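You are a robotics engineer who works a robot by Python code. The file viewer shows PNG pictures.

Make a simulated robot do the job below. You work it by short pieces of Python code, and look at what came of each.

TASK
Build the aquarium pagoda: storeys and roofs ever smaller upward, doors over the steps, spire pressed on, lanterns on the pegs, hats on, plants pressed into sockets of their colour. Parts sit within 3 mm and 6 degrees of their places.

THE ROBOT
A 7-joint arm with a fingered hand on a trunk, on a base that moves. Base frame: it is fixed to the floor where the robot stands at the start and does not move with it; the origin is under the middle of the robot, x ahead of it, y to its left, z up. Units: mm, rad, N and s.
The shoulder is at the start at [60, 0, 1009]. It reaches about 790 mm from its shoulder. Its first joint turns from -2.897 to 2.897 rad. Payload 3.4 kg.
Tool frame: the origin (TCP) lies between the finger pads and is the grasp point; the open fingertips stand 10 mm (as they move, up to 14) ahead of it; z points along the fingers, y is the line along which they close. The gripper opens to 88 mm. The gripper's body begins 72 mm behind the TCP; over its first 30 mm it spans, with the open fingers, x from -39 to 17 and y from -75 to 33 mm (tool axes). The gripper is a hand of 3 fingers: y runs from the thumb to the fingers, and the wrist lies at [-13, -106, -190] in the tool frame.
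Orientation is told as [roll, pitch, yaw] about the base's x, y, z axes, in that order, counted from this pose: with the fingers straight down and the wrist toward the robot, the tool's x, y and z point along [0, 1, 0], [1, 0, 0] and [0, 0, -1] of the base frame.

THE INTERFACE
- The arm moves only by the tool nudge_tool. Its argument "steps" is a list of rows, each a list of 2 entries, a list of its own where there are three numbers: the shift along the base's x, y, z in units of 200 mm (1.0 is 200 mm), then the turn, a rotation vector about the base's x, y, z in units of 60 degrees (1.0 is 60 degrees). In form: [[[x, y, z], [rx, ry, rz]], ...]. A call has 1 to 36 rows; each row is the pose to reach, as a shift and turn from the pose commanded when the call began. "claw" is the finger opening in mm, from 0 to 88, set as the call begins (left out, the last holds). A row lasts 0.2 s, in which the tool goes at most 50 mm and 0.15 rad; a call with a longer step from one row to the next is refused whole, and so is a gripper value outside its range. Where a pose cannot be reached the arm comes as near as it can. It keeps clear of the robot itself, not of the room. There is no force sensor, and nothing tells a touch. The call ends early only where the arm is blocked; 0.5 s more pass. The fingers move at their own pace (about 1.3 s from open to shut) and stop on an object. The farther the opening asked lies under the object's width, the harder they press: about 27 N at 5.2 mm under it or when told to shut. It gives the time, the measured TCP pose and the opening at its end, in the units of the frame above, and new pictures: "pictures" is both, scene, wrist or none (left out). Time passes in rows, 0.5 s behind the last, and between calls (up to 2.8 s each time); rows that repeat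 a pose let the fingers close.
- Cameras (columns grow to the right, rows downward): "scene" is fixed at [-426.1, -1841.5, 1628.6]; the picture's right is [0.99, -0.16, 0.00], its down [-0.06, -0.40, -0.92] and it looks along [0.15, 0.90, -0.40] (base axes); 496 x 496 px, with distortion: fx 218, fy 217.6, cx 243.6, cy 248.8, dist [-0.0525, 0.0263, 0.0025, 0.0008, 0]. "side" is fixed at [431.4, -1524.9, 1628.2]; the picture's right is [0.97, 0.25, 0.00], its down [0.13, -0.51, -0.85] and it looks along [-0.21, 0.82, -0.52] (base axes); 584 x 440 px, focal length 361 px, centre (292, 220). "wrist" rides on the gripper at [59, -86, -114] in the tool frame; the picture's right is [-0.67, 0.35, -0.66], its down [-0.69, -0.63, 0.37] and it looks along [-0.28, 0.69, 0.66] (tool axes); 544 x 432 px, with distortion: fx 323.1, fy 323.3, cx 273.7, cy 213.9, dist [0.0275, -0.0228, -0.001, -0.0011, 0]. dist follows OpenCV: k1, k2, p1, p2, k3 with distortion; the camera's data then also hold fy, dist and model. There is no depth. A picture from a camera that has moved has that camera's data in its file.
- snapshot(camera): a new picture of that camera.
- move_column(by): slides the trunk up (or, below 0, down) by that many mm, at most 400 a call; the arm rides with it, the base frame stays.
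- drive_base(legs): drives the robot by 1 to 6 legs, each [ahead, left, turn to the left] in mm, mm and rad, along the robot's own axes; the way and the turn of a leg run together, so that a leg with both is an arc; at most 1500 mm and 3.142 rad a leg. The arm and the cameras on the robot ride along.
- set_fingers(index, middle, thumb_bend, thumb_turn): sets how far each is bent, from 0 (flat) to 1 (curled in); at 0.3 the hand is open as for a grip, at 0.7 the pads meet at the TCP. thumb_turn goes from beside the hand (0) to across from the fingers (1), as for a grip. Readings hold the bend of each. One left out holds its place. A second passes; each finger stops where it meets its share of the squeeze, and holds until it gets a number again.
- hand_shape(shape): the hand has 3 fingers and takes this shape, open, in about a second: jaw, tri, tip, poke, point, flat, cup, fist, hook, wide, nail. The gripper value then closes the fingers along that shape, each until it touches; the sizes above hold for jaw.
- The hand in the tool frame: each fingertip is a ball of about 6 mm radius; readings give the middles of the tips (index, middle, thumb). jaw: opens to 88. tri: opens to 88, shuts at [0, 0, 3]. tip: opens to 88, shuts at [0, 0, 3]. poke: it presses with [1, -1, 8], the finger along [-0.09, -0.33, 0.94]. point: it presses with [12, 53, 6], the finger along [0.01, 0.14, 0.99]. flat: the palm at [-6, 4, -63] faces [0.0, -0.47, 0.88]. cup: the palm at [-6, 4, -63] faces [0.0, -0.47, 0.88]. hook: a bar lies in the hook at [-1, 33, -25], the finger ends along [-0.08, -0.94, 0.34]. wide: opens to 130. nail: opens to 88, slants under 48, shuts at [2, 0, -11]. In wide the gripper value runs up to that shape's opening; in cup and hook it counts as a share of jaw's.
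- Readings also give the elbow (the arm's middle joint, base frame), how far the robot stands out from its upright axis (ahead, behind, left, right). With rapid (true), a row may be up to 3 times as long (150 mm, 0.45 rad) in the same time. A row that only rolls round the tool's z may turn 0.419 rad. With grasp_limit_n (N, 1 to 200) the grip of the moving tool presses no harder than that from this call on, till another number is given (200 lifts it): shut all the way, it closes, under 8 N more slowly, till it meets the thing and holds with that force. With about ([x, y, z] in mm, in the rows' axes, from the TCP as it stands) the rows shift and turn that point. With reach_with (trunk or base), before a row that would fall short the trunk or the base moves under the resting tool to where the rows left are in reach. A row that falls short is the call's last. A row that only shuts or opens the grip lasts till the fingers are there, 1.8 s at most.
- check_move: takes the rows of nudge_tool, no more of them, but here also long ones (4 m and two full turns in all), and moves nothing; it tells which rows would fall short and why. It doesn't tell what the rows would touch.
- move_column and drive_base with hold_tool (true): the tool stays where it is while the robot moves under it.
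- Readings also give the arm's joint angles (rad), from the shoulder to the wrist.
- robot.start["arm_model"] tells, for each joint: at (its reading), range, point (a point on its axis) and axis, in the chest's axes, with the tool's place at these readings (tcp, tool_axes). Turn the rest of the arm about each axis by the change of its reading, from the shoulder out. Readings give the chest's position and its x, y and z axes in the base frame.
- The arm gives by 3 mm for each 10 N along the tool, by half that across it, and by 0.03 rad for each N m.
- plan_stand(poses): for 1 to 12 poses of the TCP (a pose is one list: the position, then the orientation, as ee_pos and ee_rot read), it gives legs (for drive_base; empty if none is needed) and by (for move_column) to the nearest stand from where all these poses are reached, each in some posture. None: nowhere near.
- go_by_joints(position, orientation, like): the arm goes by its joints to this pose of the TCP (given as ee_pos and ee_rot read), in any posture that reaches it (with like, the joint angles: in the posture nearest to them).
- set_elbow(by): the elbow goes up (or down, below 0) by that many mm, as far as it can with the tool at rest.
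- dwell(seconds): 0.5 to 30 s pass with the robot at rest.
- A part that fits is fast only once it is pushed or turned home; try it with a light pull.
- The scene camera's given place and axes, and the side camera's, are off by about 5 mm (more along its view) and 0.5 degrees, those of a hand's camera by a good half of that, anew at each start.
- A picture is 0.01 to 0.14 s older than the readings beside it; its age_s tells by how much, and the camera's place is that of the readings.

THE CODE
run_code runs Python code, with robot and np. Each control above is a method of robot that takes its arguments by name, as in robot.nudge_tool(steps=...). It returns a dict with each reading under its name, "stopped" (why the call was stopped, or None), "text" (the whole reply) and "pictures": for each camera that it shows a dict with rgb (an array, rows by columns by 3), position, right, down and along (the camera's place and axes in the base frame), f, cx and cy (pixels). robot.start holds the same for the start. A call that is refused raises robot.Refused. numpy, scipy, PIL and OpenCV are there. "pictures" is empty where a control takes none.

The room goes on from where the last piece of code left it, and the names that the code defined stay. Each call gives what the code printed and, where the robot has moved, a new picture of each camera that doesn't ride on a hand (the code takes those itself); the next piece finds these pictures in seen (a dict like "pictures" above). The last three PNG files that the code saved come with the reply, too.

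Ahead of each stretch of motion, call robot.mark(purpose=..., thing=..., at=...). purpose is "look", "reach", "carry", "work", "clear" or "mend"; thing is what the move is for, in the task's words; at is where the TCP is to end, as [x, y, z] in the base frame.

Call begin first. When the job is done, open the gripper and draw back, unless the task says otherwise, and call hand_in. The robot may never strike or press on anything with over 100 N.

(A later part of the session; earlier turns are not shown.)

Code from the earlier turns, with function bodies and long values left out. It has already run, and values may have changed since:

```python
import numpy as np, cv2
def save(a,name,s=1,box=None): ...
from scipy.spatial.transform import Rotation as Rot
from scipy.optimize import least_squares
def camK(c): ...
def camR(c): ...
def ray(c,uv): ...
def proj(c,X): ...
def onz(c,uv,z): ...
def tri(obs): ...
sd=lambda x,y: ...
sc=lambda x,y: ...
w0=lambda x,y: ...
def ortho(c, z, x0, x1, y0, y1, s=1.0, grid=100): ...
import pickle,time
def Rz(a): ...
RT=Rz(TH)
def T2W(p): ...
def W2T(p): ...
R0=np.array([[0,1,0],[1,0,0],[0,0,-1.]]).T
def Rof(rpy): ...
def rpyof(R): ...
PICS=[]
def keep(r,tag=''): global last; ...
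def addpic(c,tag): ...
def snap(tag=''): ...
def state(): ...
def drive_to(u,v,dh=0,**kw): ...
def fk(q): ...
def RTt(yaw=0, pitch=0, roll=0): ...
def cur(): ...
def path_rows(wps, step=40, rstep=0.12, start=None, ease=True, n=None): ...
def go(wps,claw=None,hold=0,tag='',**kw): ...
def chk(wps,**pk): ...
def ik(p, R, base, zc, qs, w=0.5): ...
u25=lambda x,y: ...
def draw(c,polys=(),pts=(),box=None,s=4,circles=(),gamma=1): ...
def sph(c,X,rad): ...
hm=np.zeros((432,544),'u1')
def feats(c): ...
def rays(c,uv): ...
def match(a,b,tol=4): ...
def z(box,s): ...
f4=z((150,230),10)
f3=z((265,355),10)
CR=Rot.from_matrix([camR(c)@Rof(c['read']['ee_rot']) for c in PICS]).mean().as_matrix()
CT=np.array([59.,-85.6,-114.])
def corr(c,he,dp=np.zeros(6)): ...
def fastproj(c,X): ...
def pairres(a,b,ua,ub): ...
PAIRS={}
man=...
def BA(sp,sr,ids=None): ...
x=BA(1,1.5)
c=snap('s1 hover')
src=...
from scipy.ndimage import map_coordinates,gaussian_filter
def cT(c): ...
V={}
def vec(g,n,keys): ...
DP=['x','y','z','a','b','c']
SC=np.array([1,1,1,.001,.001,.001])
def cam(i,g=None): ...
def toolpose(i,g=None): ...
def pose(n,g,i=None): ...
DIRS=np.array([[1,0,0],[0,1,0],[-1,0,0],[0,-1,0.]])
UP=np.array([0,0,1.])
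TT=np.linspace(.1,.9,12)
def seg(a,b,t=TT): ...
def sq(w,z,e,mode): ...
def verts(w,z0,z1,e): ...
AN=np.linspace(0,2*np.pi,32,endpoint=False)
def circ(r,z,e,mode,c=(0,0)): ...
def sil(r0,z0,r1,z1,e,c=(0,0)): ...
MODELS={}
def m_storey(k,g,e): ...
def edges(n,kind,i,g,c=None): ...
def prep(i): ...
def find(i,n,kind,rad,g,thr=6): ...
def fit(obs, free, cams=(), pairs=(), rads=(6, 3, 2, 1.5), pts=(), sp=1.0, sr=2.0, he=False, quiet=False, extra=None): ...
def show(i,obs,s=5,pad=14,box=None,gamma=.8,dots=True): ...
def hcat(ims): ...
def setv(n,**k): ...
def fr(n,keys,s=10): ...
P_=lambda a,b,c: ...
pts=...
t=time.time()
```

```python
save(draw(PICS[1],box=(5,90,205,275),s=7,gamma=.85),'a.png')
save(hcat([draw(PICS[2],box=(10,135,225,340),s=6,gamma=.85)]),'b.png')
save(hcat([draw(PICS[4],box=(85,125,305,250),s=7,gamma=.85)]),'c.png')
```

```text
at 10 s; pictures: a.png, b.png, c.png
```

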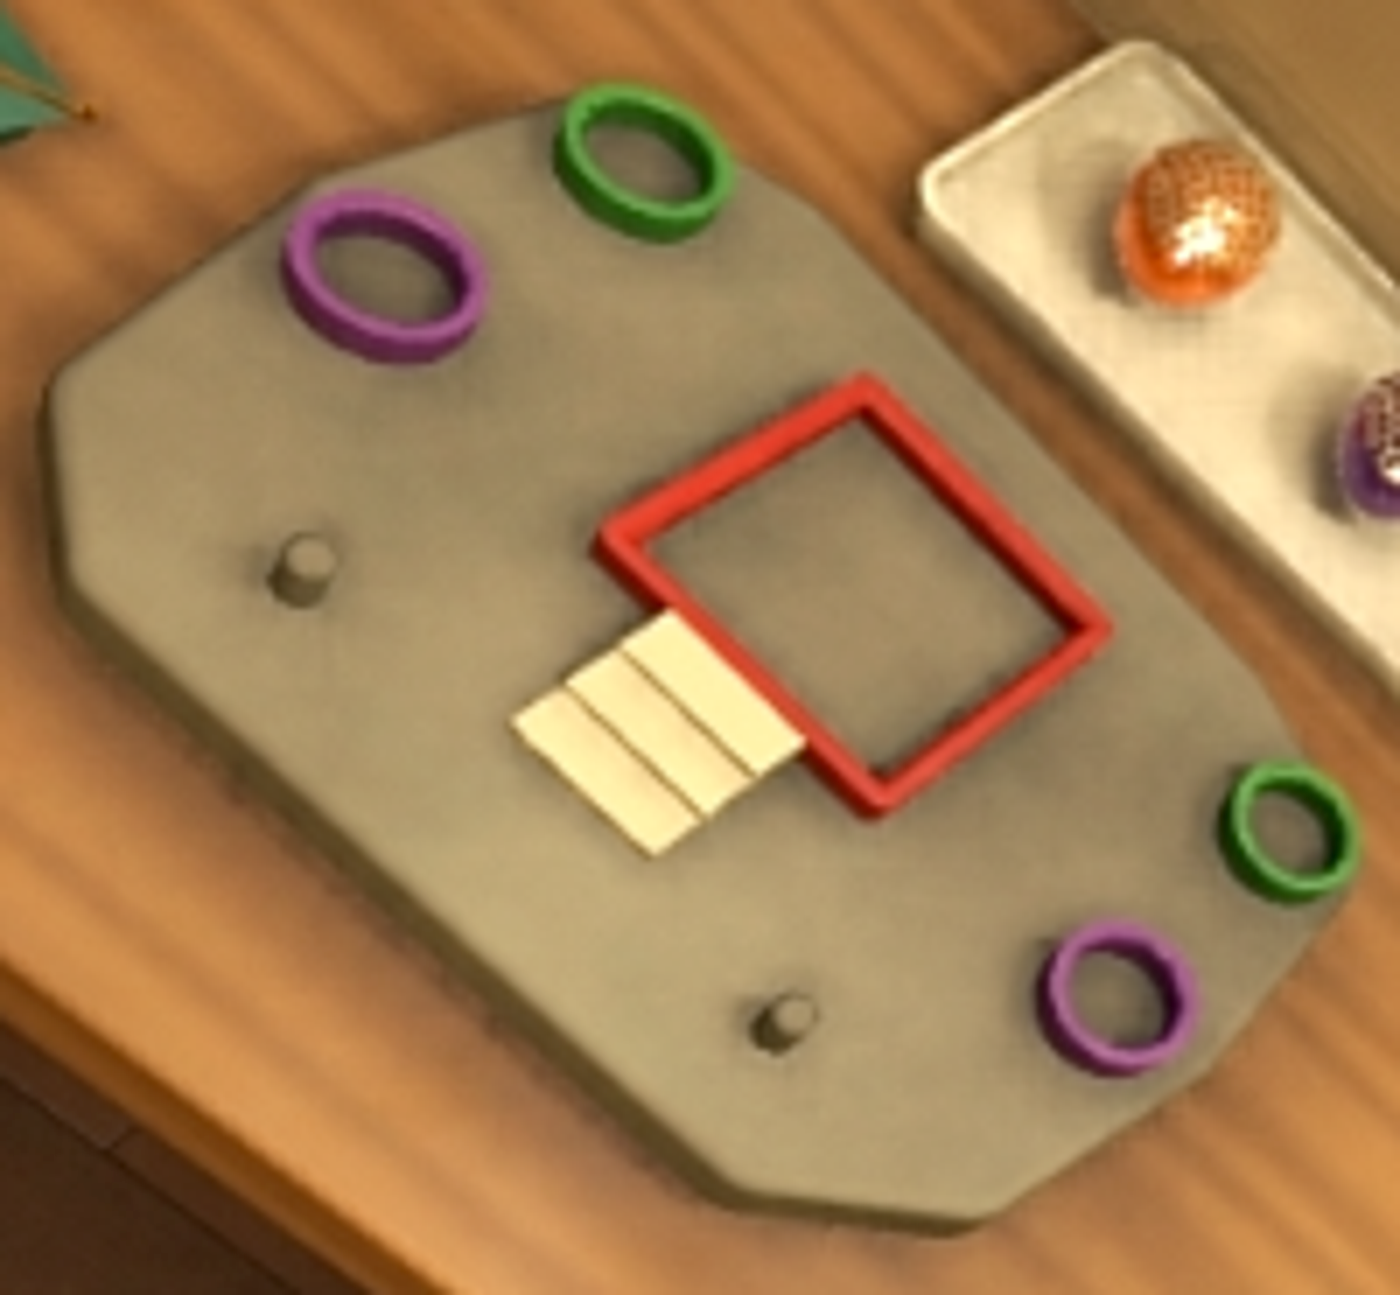

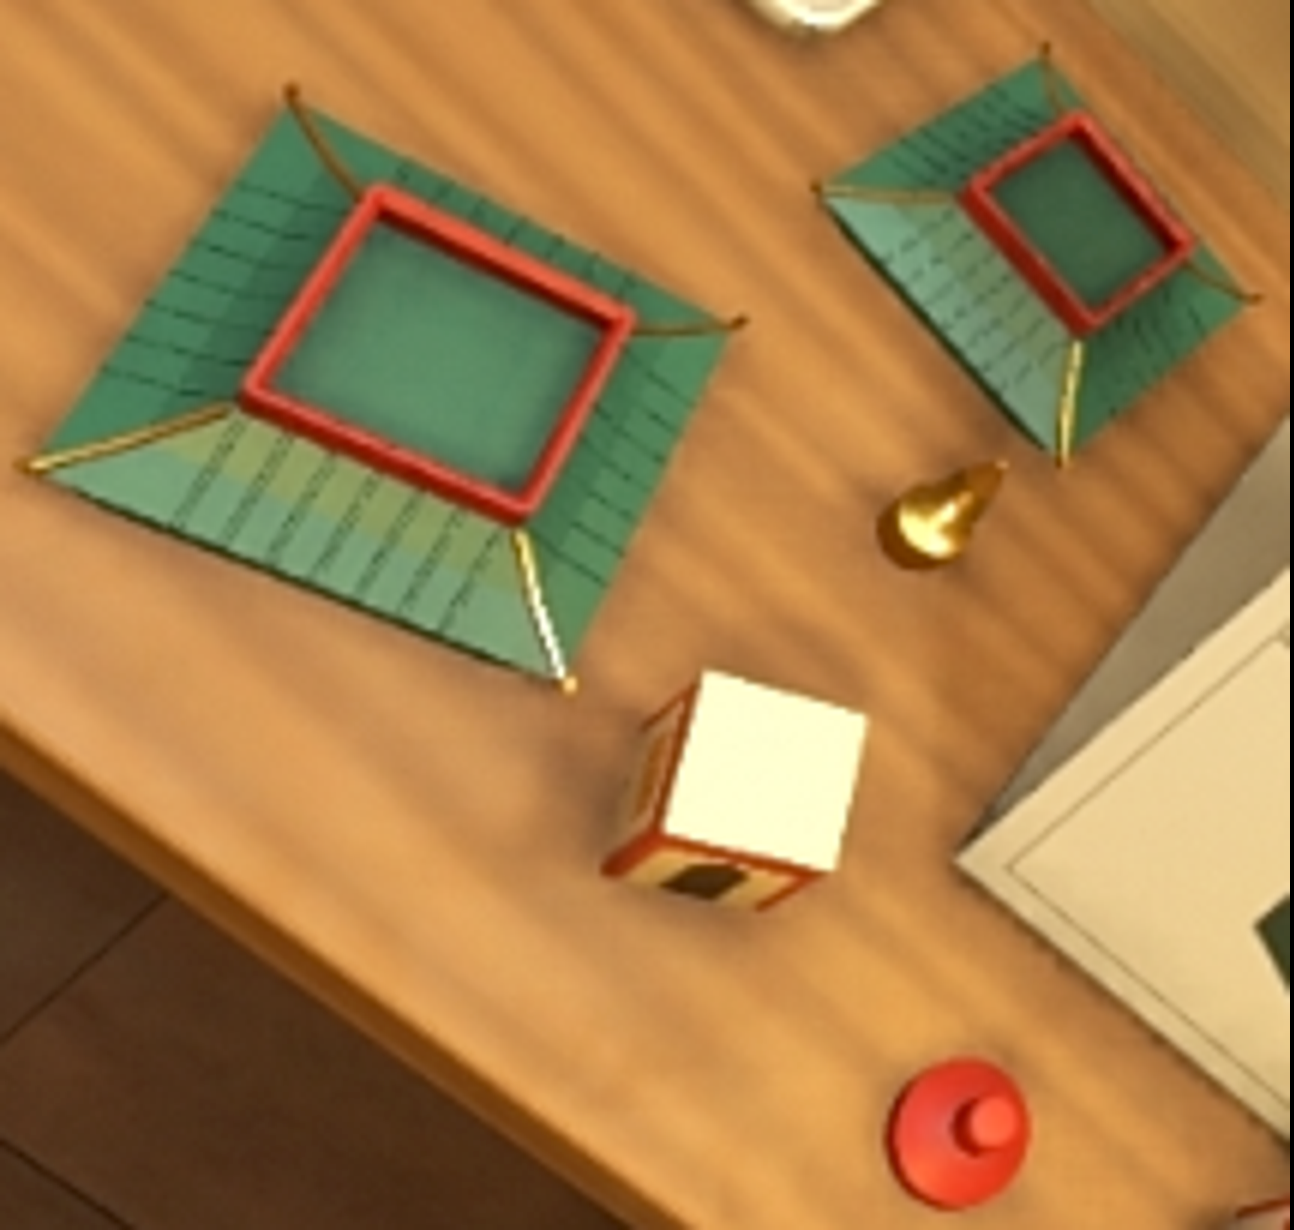

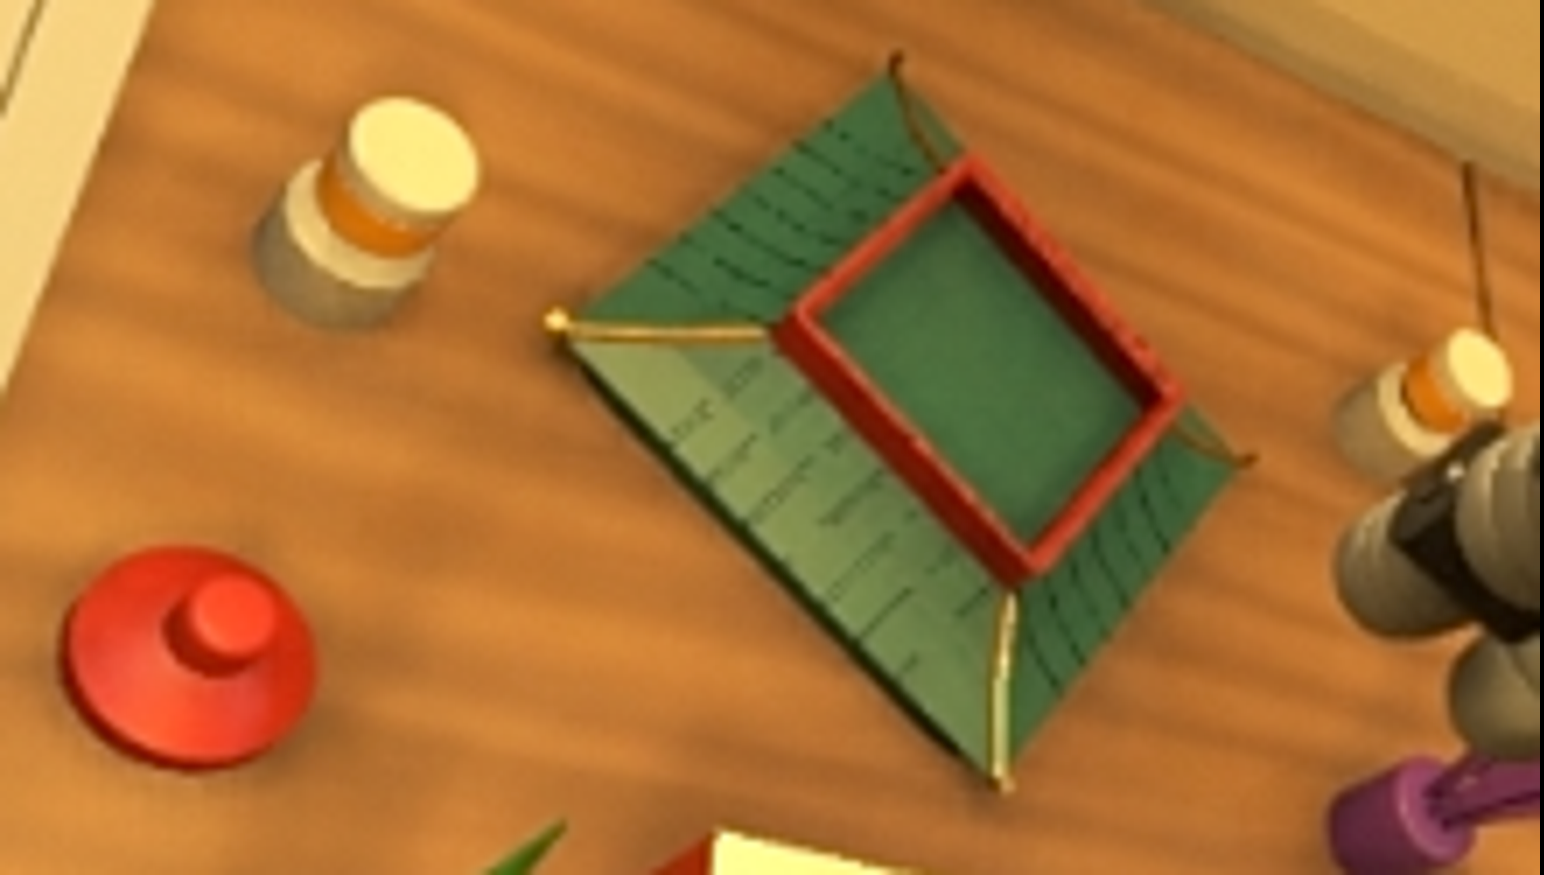

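```python
src2=r'''
def pose(n,g,i=None):
    p=np.array([g[n+'.x'],g[n+'.y'],g[n+'.z'] if n+'.z' in g else g['T.z']])
    R=cv2.Rodrigues(np.radians([g.get(n+'.rx',0.),g.get(n+'.ry',0.),0.]))[0]@cv2.Rodrigues(np.array([0,0,np.radians(g.get(n+'.yaw',0.))]))[0]
    if n.startswith('H'):   # held: pose in the upright hand frame (x to the fingers, y to the camera's side, z up)
        tp,Rt=toolpose(i,g);Rh=Rt@R0.T;return tp+Rh@p,Rh@R
    return p,R
def frame(wo,wi,z0,z1,e,zf=None):
    return sq(wo,z1,e,'all')+sq(wo,z0,e,'front')+sq(wi,z1,e,'all')+sq(wi,z0 if zf is None else zf,e,'back')
def m_roof(k,g,e):
    W=g[k+'.W'];t=g['R.t'];zt=g['R.zt'];zb=g['R.zb'];wo=g[k+'.wo']
    return sq(W,0,e,'front')+sq(W,t,e,'all')+frame(wo,wo-2*g['R.th'],zb,zt,e,g['R.zf'])
def ring(ro,ri,z0,z1,e,c):
    return circ(ro,z1,e,'back',c)+circ(ro,z0,e,'front',c)+circ(ri,z1,e,'front',c)+circ(ri,z0,e,'back',c)
def m_bframe(k,g,e): return frame(g['B.wo'],g['B.wi'],0,g['B.h'],e)
def m_socks(k,g,e):
    out=[]
    for s in(1,-1):
        out+=ring(g['B.ro'],g['B.ri'],0,g['B.hs'],e,(g['B.px'],s*g['B.py']))+ring(g['B.ro'],g['B.ri'],0,g['B.hs'],e,(g['B.gx'],s*g['B.gy']))
    return out
def m_pegs(k,g,e):
    out=[]
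    for s in(1,-1):
        c=(g['B.lx'],s*g['B.ly']);out+=circ(g['B.rp'],0,e,'front',c)+circ(g['B.rp'],g['B.hp'],e,'all',c)+sil(g['B.rp'],0,g['B.rp'],g['B.hp'],e,c)
    return out
def m_hat(k,g,e):
    return circ(g['HAT.r'],0,e,'front')+circ(g['HAT.r'],g['HAT.t'],e,'back')+circ(g['HAT.rk'],g['HAT.h'],e,'front')+circ(g['HAT.rk'],g['HAT.zk'],e,'front')
def m_lant(k,g,e):
    return circ(g['L.r'],0,e,'front')+circ(g['L.r'],g['L.h1'],e,'front')+sil(g['L.r'],0,g['L.r'],g['L.h1'],e)+circ(g['L.rt'],g['L.h'],e,'all')+circ(g['L.rt'],g['L.h2'],e,'front')+circ(g['L.rm'],g['L.h1'],e,'front')
def m_plant(k,g,e):
    return circ(g['PL.r'],0,e,'front')+sil(g['PL.r'],0,g['PL.r'],g['PL.h'],e)+circ(g['PL.r'],g['PL.h'],e,'back')
for k in range(1,6): MODELS['S%d'%k]=m_storey;MODELS['R%d'%k]=m_roof
MODELS.update({'B':m_bframe,'B_s':m_socks,'B_p':m_pegs,'HAT':m_hat,'L':m_lant,'PL':m_plant})
def fit(obs,free,cams=(),pairs=(),rads=(6,3,2,1.5),pts=(),sp=1.,sr=2.,he=False,quiet=False,extra=None,sig=.5,its=3):
    free=dict(free);mu={k:V[k] for k in free}
    for i in cams:
        for k in DP: key='c%d.%s'%(i,k);free[key]=sp if k in 'xyz' else sr;mu[key]=0.;V.setdefault(key,0.)
    if he:
        for k in DP: key='he.'+k;free[key]=2. if k in 'xyz' else 4.;mu[key]=0.;V.setdefault(key,0.)
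    ks=list(free);sg=np.array([free[k] for k in ks]);m0=np.array([mu[k] for k in ks]);ix={k:j for j,k in enumerate(ks)}
    class Spy(dict):
        def __getitem__(s,k): s.used.add(k);return dict.__getitem__(s,k)
        def get(s,k,d=None): s.used.add(k);return dict.get(s,k,d)
    for rad in rads:
        B=[];names=[]
        for i,n,kind in (obs if rad else []):
            oi,oq,nn=find(i,n,kind,rad,V)
            if len(oi): B.append((lambda g,i=i,n=n,kind=kind,oi=oi,oq=oq,nn=nn:(lambda c:np.sum((fastproj(c,edges(n,kind,i,g,c)[0][oi])-oq)*nn,1))(cam(i,g)),sig,max(1.,rad/2)));names.append((i,n,kind))
        for k in pairs: B.append((lambda g,k=k:pairres(cam(k[0],g),cam(k[1],g),*PAIRS[k]),.5,1.))
        for i,n,f,uv in pts:
            def b(g,i=i,n=n,f=f,uv=uv):
                p,R=pose(n,g,i);return fastproj(cam(i,g),p+R@np.array(f(g) if callable(f) else f,float))[0]-uv
            B.append((b,1. if rad else .5,1e3))
        if extra: B.append((lambda g:np.atleast_1d(extra(g)),1.,1e3))
        for it in range(its if rad else 8):
            x=np.array([V[k] for k in ks]);A=np.diag(1/sg**2);bb=-(x-m0)/sg**2
            for f,s_,q in B:
                g=Spy(V);g.used=set();r=f(g);u=[k for k in g.used if k in ix]
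                if not u: continue
                g=dict(V);J=np.zeros((len(r),len(u)))
                for j,k in enumerate(u): g[k]+=.01;J[:,j]=(f(g)-r)/.01;g[k]=V[k]
                w=1/(1+(r/s_/q)**2)/s_**2;id_=[ix[k] for k in u]
                A[np.ix_(id_,id_)]+=J.T@(w[:,None]*J);bb[id_]-=J.T@(w*r)
            dx=np.linalg.solve(A,bb);V.update(zip(ks,x+dx))
            if np.abs(dx).max()<.01: break
    sd=np.sqrt(np.diag(np.linalg.inv(A)))
    if not quiet:
        print(' '.join('%s=%.2f(%.1f)'%(k,V[k],e) for k,e in zip(ks,sd) if not(k[0]=='c' and k[1].isdigit())))
        print(' '.join('%d:%s:%d/%.2f'%(nm[0],nm[1],len(r),np.median(np.abs(r))) for nm,r in zip(names,[b[0](V) for b in B])))
def gp(i,uv,z):
    return onz(cam(i),uv,z)
def sqinit(i,uvs,z):
    q=np.array([gp(i,uv,z) for uv in uvs]);m=q.mean(0);d=q-m
    a=np.degrees(np.angle(np.sum((d[:,0]+1j*d[:,1])**4))/4)-45;a=(a+45)%90-45
    return m[0],m[1],a,np.mean(np.linalg.norm(d,axis=1))*2**.5
'''
open('vis2.py','w').write(src2);exec(src2)
fa=z((5,90),7);fb=z((10,135),6);fc=z((85,125),7)
V['T.z']=780.;del V['s1.z']
for n,i,uv,zz in [('base',1,[fa(*p) for p in[(866,372),(1114,626),(880,810),(600,532)]],800),
 ('rA frame',2,[fb(*p) for p in[(375,184),(638,318),(526,514),(243,388)]],798),('rA eave',2,[fb(*p) for p in[(296,102),(736,328),(567,682),(35,466)]],782),
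 ('rB frame',2,[fb(*p) for p in[(1080,110),(1197,245),(1087,326),(966,186)]],798),('rB eave',2,[fb(*p) for p in[(1043,55),(1247,300),(1060,458),(821,195)]],782),
 ('rC frame',4,[fc(*p) for p in[(970,152),(1187,392),(1035,573),(795,312)]],798),('rC eave',4,[fc(*p) for p in[(892,72),(1240,466),(997,778),(565,335)]],782),
 ('rD frame',1,[u25(*p) for p in[(173,57),(230,115),(179,137),(115,71)]],798),('rD eave',1,[u25(*p) for p in[(164,45),(273,157),(171,201),(45,77)]],782),
 ('rE eave',0,[w0(*p) for p in[(128,218),(318,210),(425,422),(248,445)]],782),
 ('s5',2,[fb(*p) for p in[(707,670),(868,716),(833,870),(664,832)]],814),
 ('s3',3,[u25(*p) for p in[(373,665),(462,722),(408,822),(308,757)]],815)]:
    print(n,np.array(sqinit(i,uv,zz)))
for n,p,zz in [('pL',(388,268),800),('gL',(648,155),800),('pR',(1120,992),800),('gR',(1293,828),800),('pegL',(295,580),794),('pegR',(777,1030),794),('step',(510,722),794),('step',(655,860),794)]: print(n,gp(1,fa(*p),zz))
```

```text
base [734.7 413.4  -4.   69.8]
rA frame [687.  166.9  18.   54.2]
rA eave [685.4 165.7  18.5  97.2]
rB frame [835.9  97.1  -6.9  48.4]
rB eave [832.7  96.8  -6.6  89.7]
rC frame [ 790. -566.  -38.   61.]
rC eave [ 786.2 -563.2  -38.2  103.1]
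rD frame [841.2 607.1  -0.6  41.8]
rD eave [837.6 604.5  -0.7  83.2]
rE eave [684.2 604.6 -13.4  78.8]
s5 [652.8  63.8  26.3  34.1]
s3 [ 629.1 -271.4    5.3   46.5]
pL [715.  506.7 800. ]
gL [774.6 502.  800. ]
pR [701.1 324.9 800. ]
gR [760.2 320.1 800. ]
pegL [660.5 472.8 794. ]
pegR [652.6 365.7 794. ]
step [665.6 434.4 794. ]
step [662.9 401.3 794. ]
at 10 s; pictures: none, as the robot has not moved
```

```python
setv('R',t=2.5,zt=20,zb=14,zf=14,th=2.5)
for n,(x,y,a,W_,wo) in {'1':(786,-563,-38,102,60),'2':(685.4,165.7,18.4,96,54),'3':(832.7,96.8,-6.7,90,48),'4':(837.6,604.5,-.7,84,42)}.items():
    setv('r'+n,x=x,y=y,yaw=a);setv('R'+n,W=W_,wo=wo)
setv('b',x=734.7,y=413.4,z=794,yaw=-4.3);setv('B',wo=69,wi=61,h=6,ro=15,ri=11.5,hs=6,px=-26.5,py=91,gx=33,gy=91,lx=-78,ly=53.5,rp=4,hp=8)
setv('s5',x=652.8,y=63.8,yaw=26.3);setv('S5',w=34,h=36)
setv('s3',x=629,y=-271.4,yaw=5.3);setv('S3',w=46,h=36)
def cpts(i,n,kw,kz,uvs):
    # corner points, matched to the nearest model corner
    out=[]
    for uv in uvs:
        best=None
        for a in(1,-1):
            for b in(1,-1):
                f=lambda g,a=a,b=b:[a*g[kw]/2,b*g[kw]/2,g[kz] if isinstance(kz,str) else kz]
                p,R=pose(n,V,i);d=np.linalg.norm(fastproj(cam(i),p+R@np.array(f(V)))[0]-uv)
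                if best is None or d<best[0]: best=(d,f)
        out.append((i,n,best[1],np.array(uv)))
    return out
pts=[p for p in pts if p[1]=='s1']
pts+=cpts(1,'b','B.wo','B.h',[fa(*p) for p in[(866,372),(1114,626),(880,810),(600,532)]])
pts+=cpts(0,'b','B.wo','B.h',[w0(*p) for p in[(757,603),(863,765),(772,833),(650,667)]])
pts+=cpts(2,'r2','R2.wo','R.zt',[fb(*p) for p in[(375,184),(638,318),(526,514),(243,388)]])+cpts(2,'r2','R2.W','R.t',[fb(*p) for p in[(296,102),(736,328),(567,682),(35,466)]])
pts+=cpts(1,'r2','R2.wo','R.zt',[u25(*p) for p in[(577,719),(648,737),(634,831),(557,808)]])
pts+=cpts(2,'r3','R3.wo','R.zt',[fb(*p) for p in[(1080,110),(1197,245),(1087,326),(966,186)]])+cpts(2,'r3','R3.W','R.t',[fb(*p) for p in[(1043,55),(1247,300),(1060,458),(821,195)]])
pts+=cpts(4,'r1','R1.wo','R.zt',[fc(*p) for p in[(970,152),(1187,392),(1035,573),(795,312)]])+cpts(4,'r1','R1.W','R.t',[fc(*p) for p in[(892,72),(1240,466),(997,778),(565,335)]])
pts+=cpts(5,'r1','R1.wo','R.zt',[u25(*p) for p in[(662,432),(762,425)]])
pts+=cpts(1,'r4','R4.wo','R.zt',[u25(*p) for p in[(173,57),(230,115),(179,137),(115,71)]])+cpts(1,'r4','R4.W','R.t',[u25(*p) for p in[(164,45),(273,157),(171,201),(45,77)]])
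pts+=cpts(2,'s5','S5.w','S5.h',[fb(*p) for p in[(707,670),(868,716),(833,870),(664,832)]])+cpts(2,'s5','S5.w',0,[fb(601,874)])
pts+=cpts(3,'s3','S3.w','S3.h',[u25(*p) for p in[(373,665),(462,722),(408,822),(308,757)]])+cpts(3,'s3','S3.w',0,[u25(279,777)])
free={'T.z':30,**fr('R','zt'),**fr('b','x y z yaw'),**fr('B','wo')}
for n in('r1','r2','r3','r4'): free.update({**fr(n,'x y yaw'),**fr(n.upper(),'W wo')})
for n in('s1','s3','s5'): free.update({**fr(n,'x y yaw'),**fr(n.upper(),'w h')})
t=time.time()
fit([],free,cams=range(6),pairs=list(PAIRS),rads=(0,),pts=pts,he=True)
OBS=[(0,'b','B'),(1,'b','B'),(1,'r2','R2'),(2,'r2','R2'),(1,'r3','R3'),(2,'r3','R3'),(4,'r1','R1'),(5,'r1','R1'),(0,'r4','R4'),(1,'r4','R4'),(2,'s5','S5'),(3,'s3','S3'),(3,'s1','S1'),(4,'s1','S1'),(5,'s1','S1')]
free.update({**fr('R','t zb zf th',1.5),**fr('B','wi h',2)})
fit(OBS,free,cams=range(6),pairs=list(PAIRS),rads=(2,1.5,1.2),he=True)
fit([(0,'b','B_s'),(1,'b','B_s'),(2,'b','B_s'),(0,'b','B_p'),(1,'b','B_p')],fr('B','ro ri hs px py gx gy lx ly rp hp',1.5),rads=(3,2,1.5,1.2))
print(time.time()-t)
save(show(1,[('b','B'),('b','B_s'),('b','B_p')],7),'a.png')
save(hcat([show(4,[('r1','R1')],7,pad=4),show(5,[('r1','R1')],6,pad=4)]),'b.png')
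```

```text
T.z=783.93(2.4) R.zt=22.61(0.4) b.x=727.71(2.7) b.y=411.65(1.8) b.z=800.69(3.1) b.yaw=-3.98(0.4) B.wo=68.04(0.6) r1.x=781.93(1.9) r1.y=-559.00(1.9) r1.yaw=-38.03(0.3) R1.W=100.90(0.7) R1.wo=58.82(0.5) r2.x=681.46(1.8) r2.y=165.54(1.7) r2.yaw=18.74(0.2) R2.W=95.85(0.5) R2.wo=53.50(0.4) r3.x=825.94(2.1) r3.y=97.42(1.9) r3.yaw=-6.61(0.4) R3.W=87.93(0.7) R3.wo=46.85(0.6) r4.x=829.71(2.7) r4.y=599.54(2.3) r4.yaw=-0.35(0.3) R4.W=81.09(0.6) R4.wo=40.59(0.5) s1.x=649.41(1.6) s1.y=-525.38(1.7) s1.yaw=-3.62(0.2) S1.w=56.92(0.4) S1.h=36.44(0.6) s3.x=626.82(1.7) s3.y=-270.41(1.6) s3.yaw=5.39(0.4) S3.w=45.86(0.5) S3.h=34.21(1.5) s5.x=648.78(1.8) s5.y=64.73(1.7) s5.yaw=26.27(0.7) S5.w=33.48(0.5) S5.h=35.94(1.7) he.x=-0.96(1.4) he.y=3.45(1.5) he.z=0.31(2.0) he.a=-2.58(2.4) he.b=1.74(1.7) he.c=-1.13(1.9)

T.z=788.03(2.2) R.zt=19.69(0.1) b.x=728.32(1.9) b.y=410.26(1.7) b.z=801.27(2.2) b.yaw=-4.23(0.2) B.wo=70.07(0.3) r1.x=782.02(1.8) r1.y=-559.78(1.8) r1.yaw=-38.30(0.2) R1.W=102.74(0.4) R1.wo=60.94(0.3) r2.x=682.03(1.7) r2.y=163.62(1.6) r2.yaw=18.52(0.2) R2.W=96.09(0.3) R2.wo=54.44(0.2) r3.x=827.64(1.8) r3.y=94.89(1.8) r3.yaw=-6.99(0.2) R3.W=90.08(0.3) R3.wo=48.51(0.2) r4.x=831.44(2.3) r4.y=599.67(2.0) r4.yaw=-1.15(0.2) R4.W=84.29(0.3) R4.wo=42.47(0.2) s1.x=648.55(1.6) s1.y=-524.90(1.6) s1.yaw=-3.98(0.2) S1.w=56.91(0.2) S1.h=35.23(0.3) s3.x=625.02(1.5) s3.y=-271.68(1.5) s3.yaw=5.20(0.3) S3.w=45.52(0.2) S3.h=35.57(0.6) s5.x=648.76(1.6) s5.y=63.02(1.6) s5.yaw=26.01(0.5) S5.w=33.81(0.2) S5.h=34.41(0.7) R.t=0.15(0.1) R.zb=12.25(0.2) R.zf=12.46(0.2) R.th=3.87(0.1) B.wi=60.39(0.3) B.h=7.15(0.3) he.x=-1.53(1.4) he.y=2.86(1.4) he.z=0.07(2.0) he.a=-6.53(1.4) he.b=1.58(1.3) he.c=0.27(1.7)
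0:b:106/0.28 1:b:126/0.13 1:r2:177/0.10 2:r2:180/0.09 1:r3:120/0.09 2:r3:189/0.12 4:r1:182/0.12 5:r1:106/0.15 0:r4:197/0.24 1:r4:216/0.12 2:s5:80/0.09 3:s3:83/0.08 3:s1:49/0.18 4:s1:83/0.23 5:s1:67/0.23
B.ro=13.48(0.1) B.ri=12.65(0.1) B.hs=7.09(0.2) B.px=-27.58(0.1) B.py=89.83(0.1) B.gx=30.96(0.1) B.gy=90.07(0.1) B.lx=-76.79(0.1) B.ly=52.57(0.1) B.rp=3.47(0.1) B.hp=10.87(0.3)
0:b:116/0.23 1:b:226/0.25 2:b:56/0.25 0:b:108/0.31 1:b:117/0.37
10.863249063491821
box (29, 89, 211, 257) s 7
box (165, 133, 263, 235) s 7
box (223, 156, 331, 272) s 6
at 10 s; pictures: a.png, b.png
```

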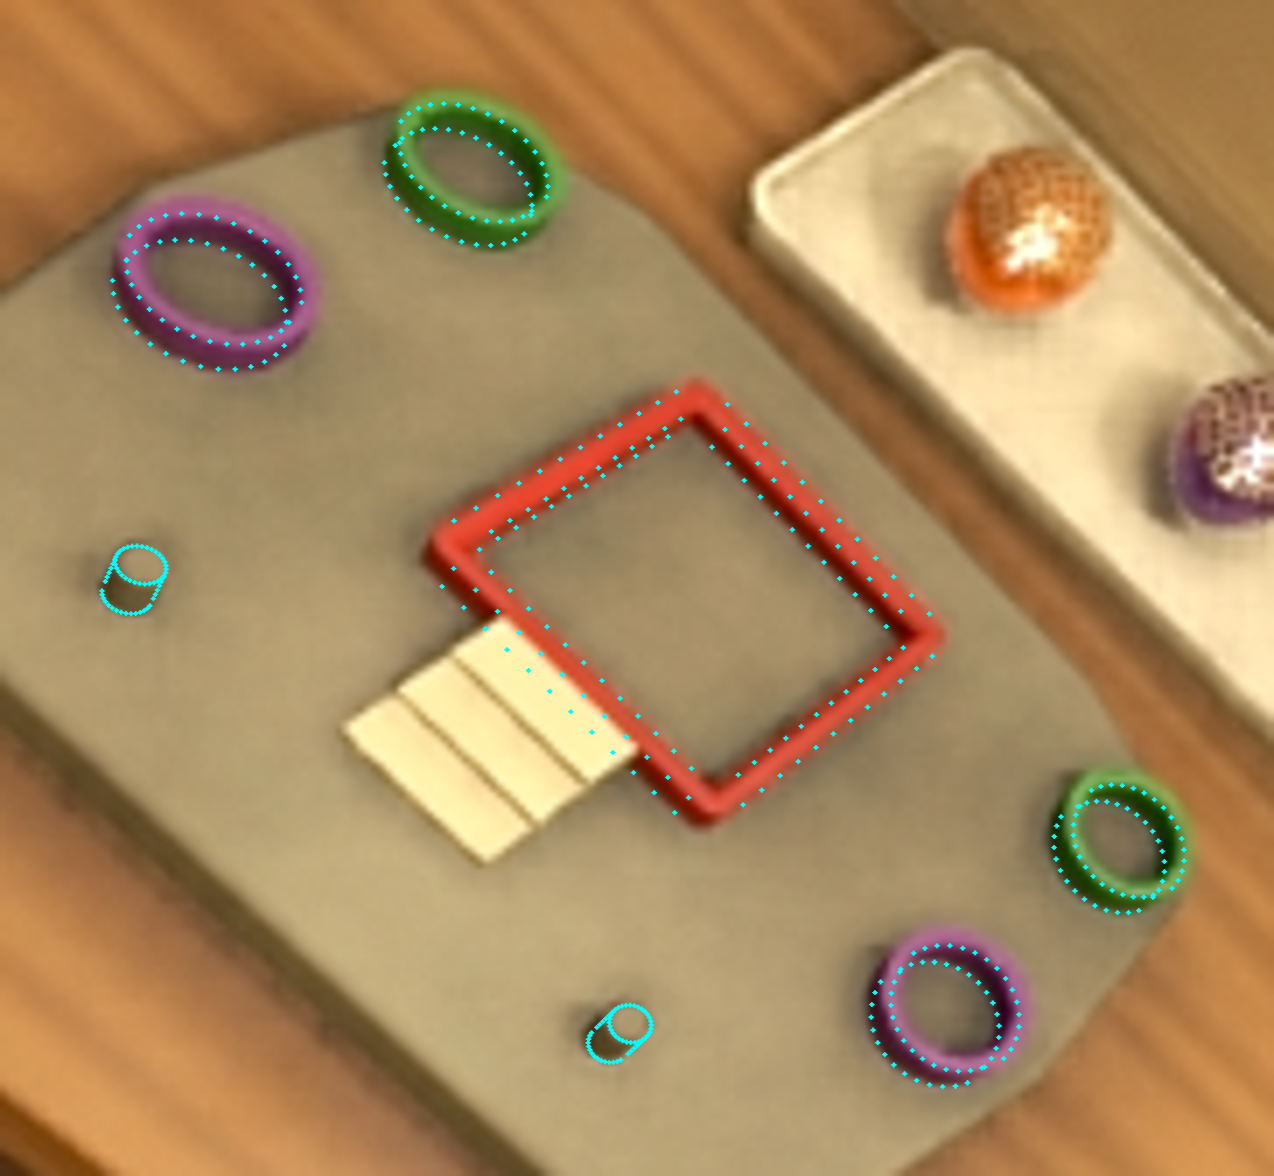

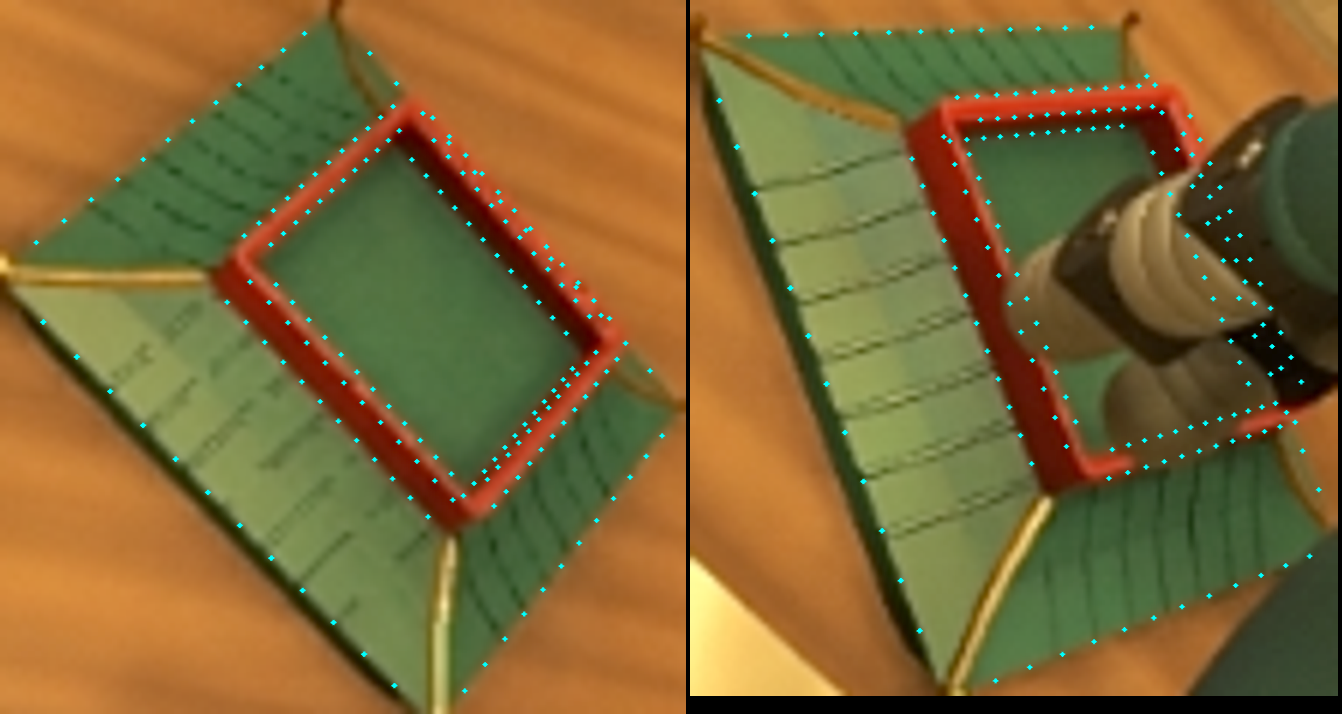

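```python
def m_roof(k,g,e):
    W=g[k+'.W'];t=g['R.t'];zt=g['R.zt'];zb=g['R.zb'];wo=g[k+'.wo']
    return sq(W,t,e,'all')+frame(wo,wo-2*g['R.th'],zb,zt,e,g['R.zf'])
for k in range(1,6): MODELS['R%d'%k]=m_roof
V['T.z']-=3
for k in('t','zt','zb','zf'): V['R.'+k]+=3
fit(OBS,free,cams=range(6),pairs=list(PAIRS),rads=(1.5,1.2),he=True)
tp,Rt=toolpose(5);print(tp,np.degrees(rpyof(Rt)))
g=np.array([V['s1.x'],V['s1.y'],V['T.z']+25]);yaw=V['s1.yaw']
robot.mark(purpose='reach',thing='largest storey',at=T2W(g).tolist())
go([(g+[0,0,35],RTt(yaw)),(g,RTt(yaw))],claw=78,start=(tp,Rt),step=25)
c=snap('s1 around');save(c['rgb'],'w.png',2)
```

```text
T.z=785.55(2.2) R.zt=23.74(0.6) b.x=727.23(2.0) b.y=410.37(1.7) b.z=803.45(2.2) b.yaw=-4.19(0.2) B.wo=69.86(0.3) r1.x=780.89(1.8) r1.y=-558.67(1.8) r1.yaw=-38.29(0.2) R1.W=102.20(0.4) R1.wo=60.54(0.3) r2.x=681.43(1.7) r2.y=164.41(1.7) r2.yaw=18.53(0.2) R2.W=95.89(0.3) R2.wo=54.31(0.2) r3.x=826.80(1.8) r3.y=95.82(1.8) r3.yaw=-7.02(0.3) R3.W=90.00(0.3) R3.wo=48.41(0.2) r4.x=830.78(2.3) r4.y=599.47(2.0) r4.yaw=-1.17(0.2) R4.W=84.26(0.3) R4.wo=42.43(0.2) s1.x=649.30(1.6) s1.y=-525.60(1.6) s1.yaw=-3.94(0.2) S1.w=57.34(0.3) S1.h=36.14(0.3) s3.x=626.02(1.5) s3.y=-271.13(1.5) s3.yaw=5.16(0.3) S3.w=45.89(0.2) S3.h=35.75(0.6) s5.x=650.03(1.6) s5.y=63.63(1.6) s5.yaw=26.06(0.5) S5.w=34.08(0.2) S5.h=34.50(0.7) R.t=4.34(0.6) R.zb=16.35(0.6) R.zf=16.59(0.6) R.th=3.87(0.1) B.wi=60.10(0.3) B.h=7.28(0.3) he.x=-1.26(1.4) he.y=2.45(1.4) he.z=0.11(2.0) he.a=-8.29(1.5) he.b=2.00(1.3) he.c=0.19(1.7)
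0:b:106/0.28 1:b:126/0.11 1:r2:161/0.11 2:r2:168/0.11 1:r3:99/0.09 2:r3:178/0.12 4:r1:170/0.11 5:r1:94/0.15 0:r4:173/0.25 1:r4:190/0.15 2:s5:81/0.09 3:s3:83/0.10 3:s1:51/0.12 4:s1:81/0.15 5:s1:67/0.13
[ 641.6 -516.   873.9] [ 0.   0.2 -4.2]
t 11.5 tcpT [ 647.8 -526.2  810.9] rpyT(deg) [ 0.2 -0.3 -3.6] gap 79.1 baseT [ 207.9 -302.4] 0.3 q [-1.457, -0.88, -1.995, 2.047, -1.229, 0.316, 0.272] elbowT [ 276.1 -514.4 1164.1] chest z 1008.5
["joints allow a turn about the tool's z of: [0.0, -2.967]"]
at 12 s; pictures: scene, side, w.png
```

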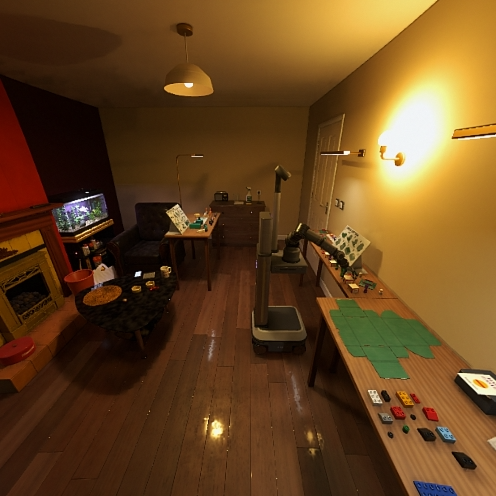

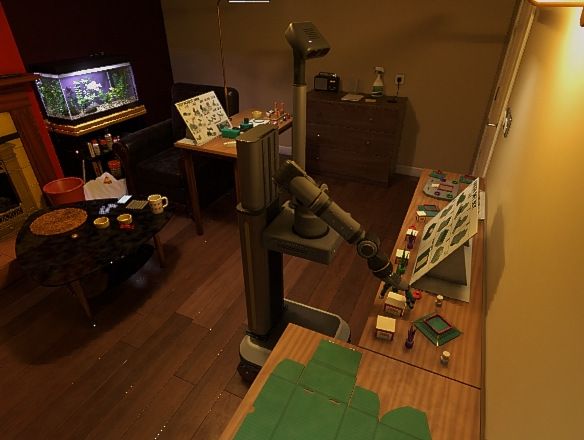

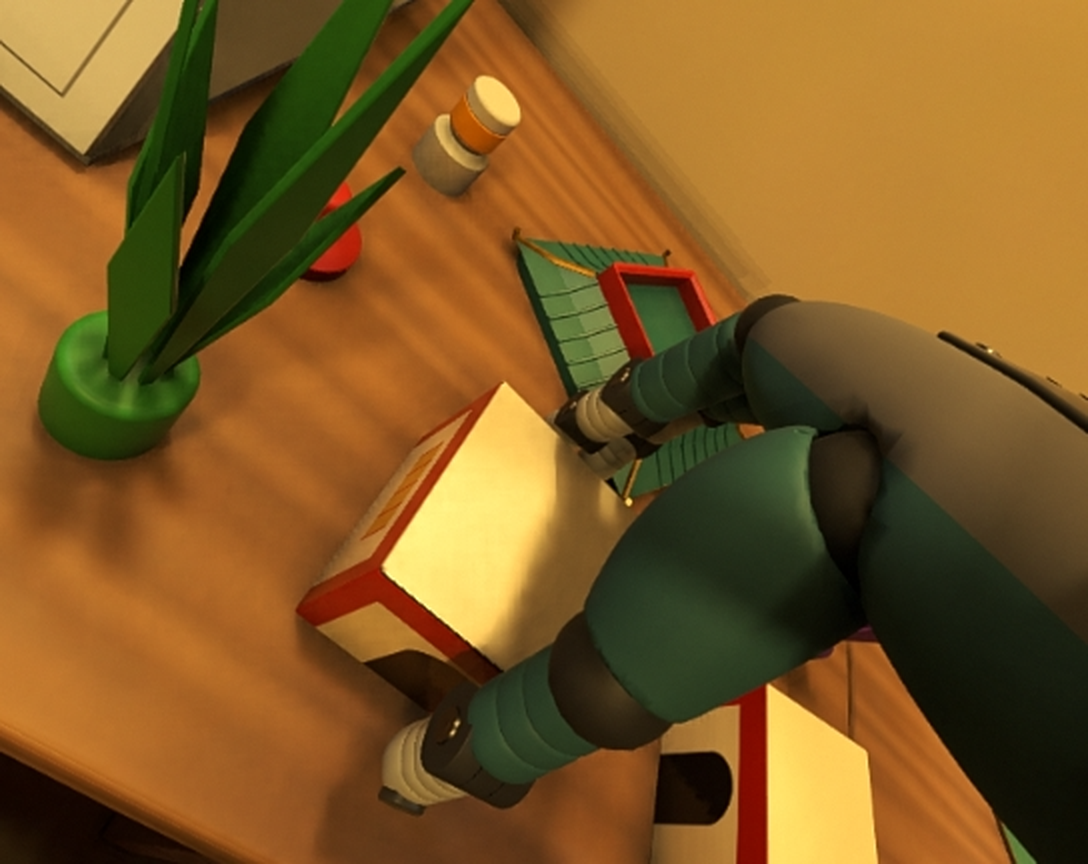

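```python
ZERO=[[0,0,0],[0,0,0]]
def grip(claw,n=None,rows=1,tag='grip'):
    kw={} if n is None else {'grasp_limit_n':n}
    r=keep(robot.nudge_tool(steps=[ZERO]*rows,claw=claw,**kw),tag);state();print(r['fingertips'],r['bend']);return r
r=grip(0,15)
print(r['text'])
c=snap('s1 held');save(c['rgb'],'w.png',2)
```

```text
t 13.7 tcpT [ 648.6 -527.1  811.1] rpyT(deg) [ 0.2 -0.3 -3.6] gap 60.3 baseT [ 207.9 -302.4] 0.3 q [-1.457, -0.881, -1.993, 2.046, -1.225, 0.321, 0.269] elbowT [ 276.1 -514.4 1164.1] chest z 1008.6
[[4.6, 35.1, 4.7], [-9.3, 34.6, 3.5], [1.4, -30.4, 3.6]] [0.41, 0.45, 0.45, 0.99]
time_s: 13.7
ee_pos: [545.0, -633.6, 811.1]
ee_rot: [0.004, -0.006, -0.241]
finger_gap: 60.3
shape: jaw
bend: [0.41, 0.45, 0.45, 0.99]
fingertips: [[4.6, 35.1, 4.7], [-9.3, 34.6, 3.5], [1.4, -30.4, 3.6]]
joint angles: [-1.457, -0.881, -1.993, 2.046, -1.225, 0.321, 0.269]
elbow: [180.6, -555.2, 1164.1]
joints allow a turn about the tool's z of: [0.0, -2.967]
trunk travel left (down, up): [-482.0, 108.0]
robot x, y, heading: [151.1, -334.4, -0.173]
stands out: [499.0, 274.0, 266.0, 299.0]
chest position: [150.4, -334.8, 1008.6]
chest axes: [[0.9852, -0.1715, 0.0005], [0.1715, 0.9852, 0.0001], [-0.0005, -0.0001, 1.0]]
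at 14 s; pictures: scene, side, w.png
```

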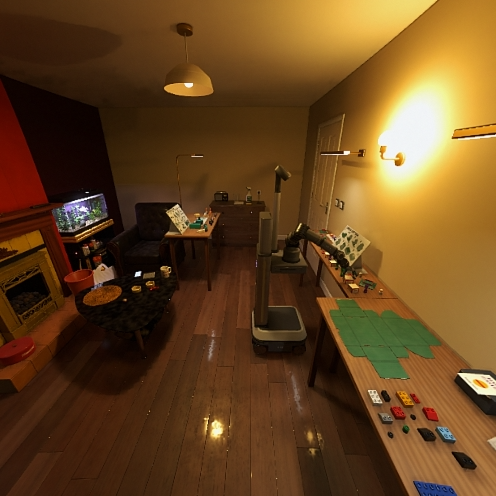

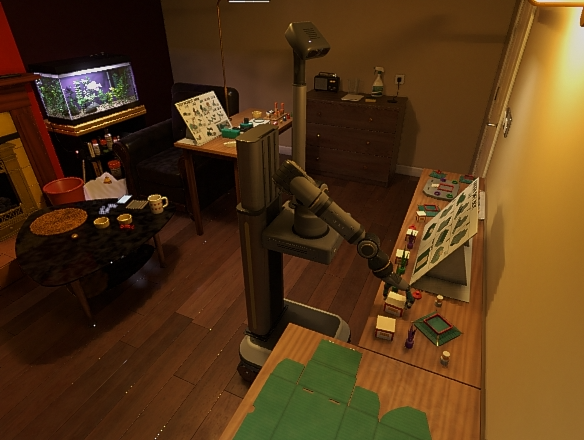

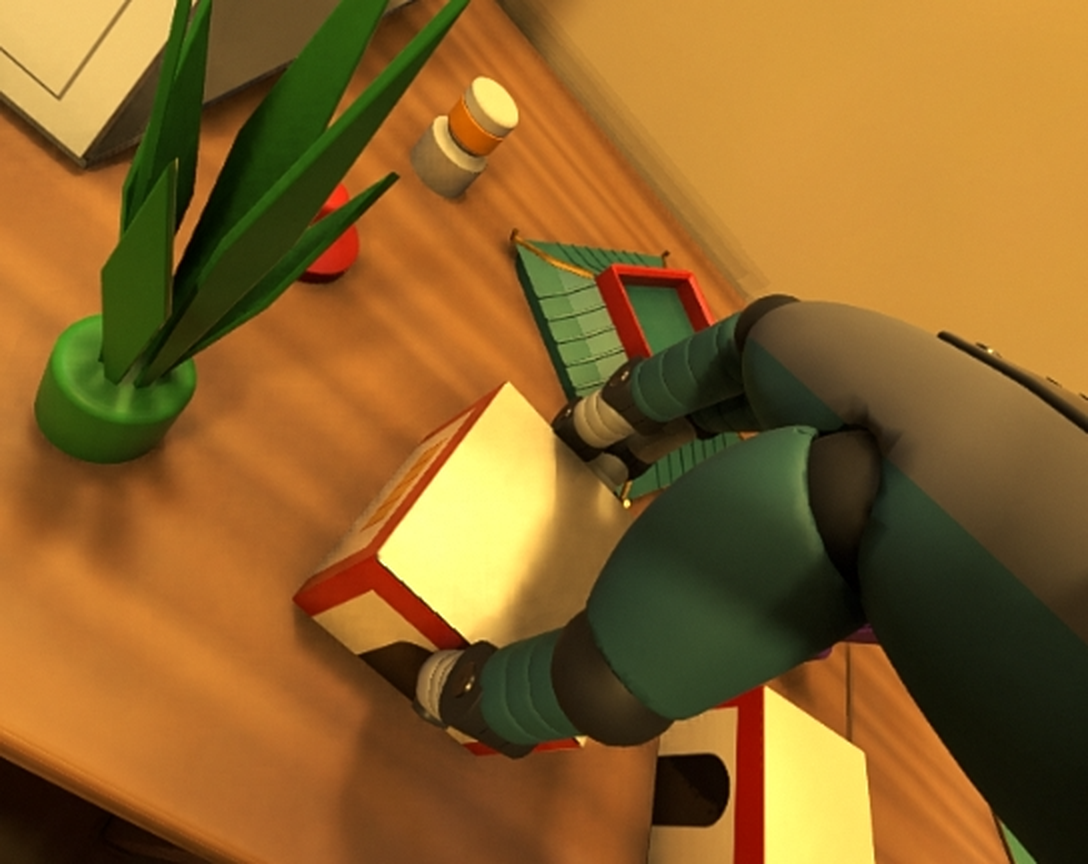

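```python
src3=r'''
BODY=np.zeros((432,544),'u1')
cv2.fillPoly(BODY,[(np.array([(730,340),(770,285),(880,310),(1088,395),(1088,864),(1005,864),(855,630),(680,730),(620,752),(560,715),(540,660),(575,595),(600,540),(660,470),(700,440)])/2).astype('i4')],255)
def mkmask(i):
    c=PICS[i];ft=np.array(c['read']['fingertips']);cc=cam(i);tp,Rt=toolpose(i);u=fastproj(cc,tp+(ft+[0,0,1.5])@Rt.T)
    m=BODY.copy();a=np.linspace(0,6.28,20)
    cir=lambda p,r:np.c_[p[0]+r*np.cos(a),p[1]+r*np.sin(a)]
    mid=fastproj(cc,tp+Rt@(ft[2]*[1,.85,0]+[0,-12,-18]))[0]
    for P in([cir(u[2],23),cir(mid,29)],[cir(mid,29),cir((310,335),34)],[cir(u[0],14),cir((300,208),18)],[cir((300,208),18),cir((370,182),24)],[cir(u[1],14),cir((345,215),14)]):
        cv2.fillConvexPoly(m,cv2.convexHull(np.vstack(P).astype('f4')).astype('i4'),255)
    c['mask']=m;return m
def tohand(n,i,h):
    p,R=pose(n,V,i);tp,Rt=toolpose(i);Rh=Rt@R0.T;q=Rh.T@(p-tp);Rr=Rh.T@R
    setpose(h,q,Rr)
def setpose(n,q,R):
    zz=R[:,2];ax=np.cross([0,0,1],zz);s=np.linalg.norm(ax);rv=ax/s*np.arcsin(s) if s>1e-9 else np.zeros(3)
    Y=Rot.from_rotvec(rv).as_matrix().T@R
    setv(n,x=q[0],y=q[1],z=q[2],rx=np.degrees(rv[0]),ry=np.degrees(rv[1]),yaw=np.degrees(np.arctan2(Y[1,0],Y[0,0])))
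def hpose(n):
    g={('w'+k[len(n):]):v for k,v in V.items() if k.startswith(n+'.')};return pose('w',g)
def pv(n): return ' '.join('%s=%.2f'%(k,v) for k,v in V.items() if k.startswith(n+'.'))
def dmask(im,i,box,s):
    m=cv2.resize(PICS[i].get('mask',hm)[box[1]:box[3],box[0]:box[2]],(im.shape[1],im.shape[0]),interpolation=0)
    e=cv2.Canny(m,50,100)>0;im=im.copy();im[e]=(255,0,255);return im
_show=show
def show(i,obs,s=5,pad=14,box=None,gamma=.8,dots=True,mask=True):
    c=cam(i);U=[]
    for n,kind in obs:
        P,T,vis=edges(n,kind,i,V,c);U.append(fastproj(c,P[vis]))
    U=np.vstack(U)
    if box is None: box=(int(max(0,U[:,0].min()-pad)),int(max(0,U[:,1].min()-pad)),int(min(544,U[:,0].max()+pad)),int(min(432,U[:,1].max()+pad)))
    print('box',box,'s',s)
    m=PICS[i].get('mask',hm);ui=np.clip(np.round(U).astype(int),0,[543,431]);U=U[m[ui[:,1],ui[:,0]]==0]
    im=draw(PICS[i],pts=U if dots else (),box=box,s=s,gamma=gamma)
    return dmask(im,i,box,s) if mask else im
_snap=snap
def snap(tag=''):
    r=robot.snapshot(camera='wrist');c=addpic(r['pictures']['wrist'],tag);mkmask(c['i']);print('pic',c['i']);return c
'''
open('vis3.py','w').write(src3);exec(src3)
mkmask(6);mkmask(7)
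for a,b in((5,6),(6,7)):
    m=match(PICS[a],PICS[b],8) if b==6 else []
    if len(m)>3: PAIRS[a,b]=[np.array([x[0] for x in m]),np.array([x[1] for x in m])]
fit([(6,'s1','S1'),(6,'r1','R1')],{},cams=[6],rads=(6,3,1.5))
fit([(7,'r1','R1')],{},cams=[7],rads=(4,2,1.5))
tohand('s1',6,'H1');print(pv('H1'))
u2=lambda x,y:(x/2-.5,y/2-.5)
pts=[(7,'H1',P_(1,1,1),u2(508,381)),(7,'H1',P_(-1,1,1),u2(376,553)),(7,'H1',P_(-1,1,0),u2(292,599)),(7,'H1',P_(-1,-1,0),u2(473,754)),(7,'H1',P_(-1,-1,1),u2(580,748))]
fit([(7,'H1','S1')],fr('H1','x y z rx ry yaw'),pts=pts,rads=(0,))
fit([(7,'H1','S1')],fr('H1','x y z rx ry yaw'),rads=(3,1.5))
save(hcat([show(6,[('s1','S1')],4),show(7,[('H1','S1')],4)]),'f.png')
```

```text
6:s1:49/0.22 6:r1:88/0.34

7:r1:94/0.30
H1.x=-1.08 H1.y=0.35 H1.z=-24.91 H1.rx=-0.04 H1.ry=0.44 H1.yaw=-0.07
H1.x=-0.26(0.2) H1.y=0.73(0.2) H1.z=-26.82(0.3) H1.rx=0.54(0.3) H1.ry=0.66(0.3) H1.yaw=-2.76(0.2)

H1.x=-0.67(0.2) H1.y=0.71(0.1) H1.z=-25.90(0.3) H1.rx=-0.07(0.1) H1.ry=0.58(0.2) H1.yaw=-2.15(0.1)
7:H1:47/0.09
box (140, 181, 339, 391) s 4
box (139, 181, 337, 391) s 4
at 14 s; pictures: f.png
```

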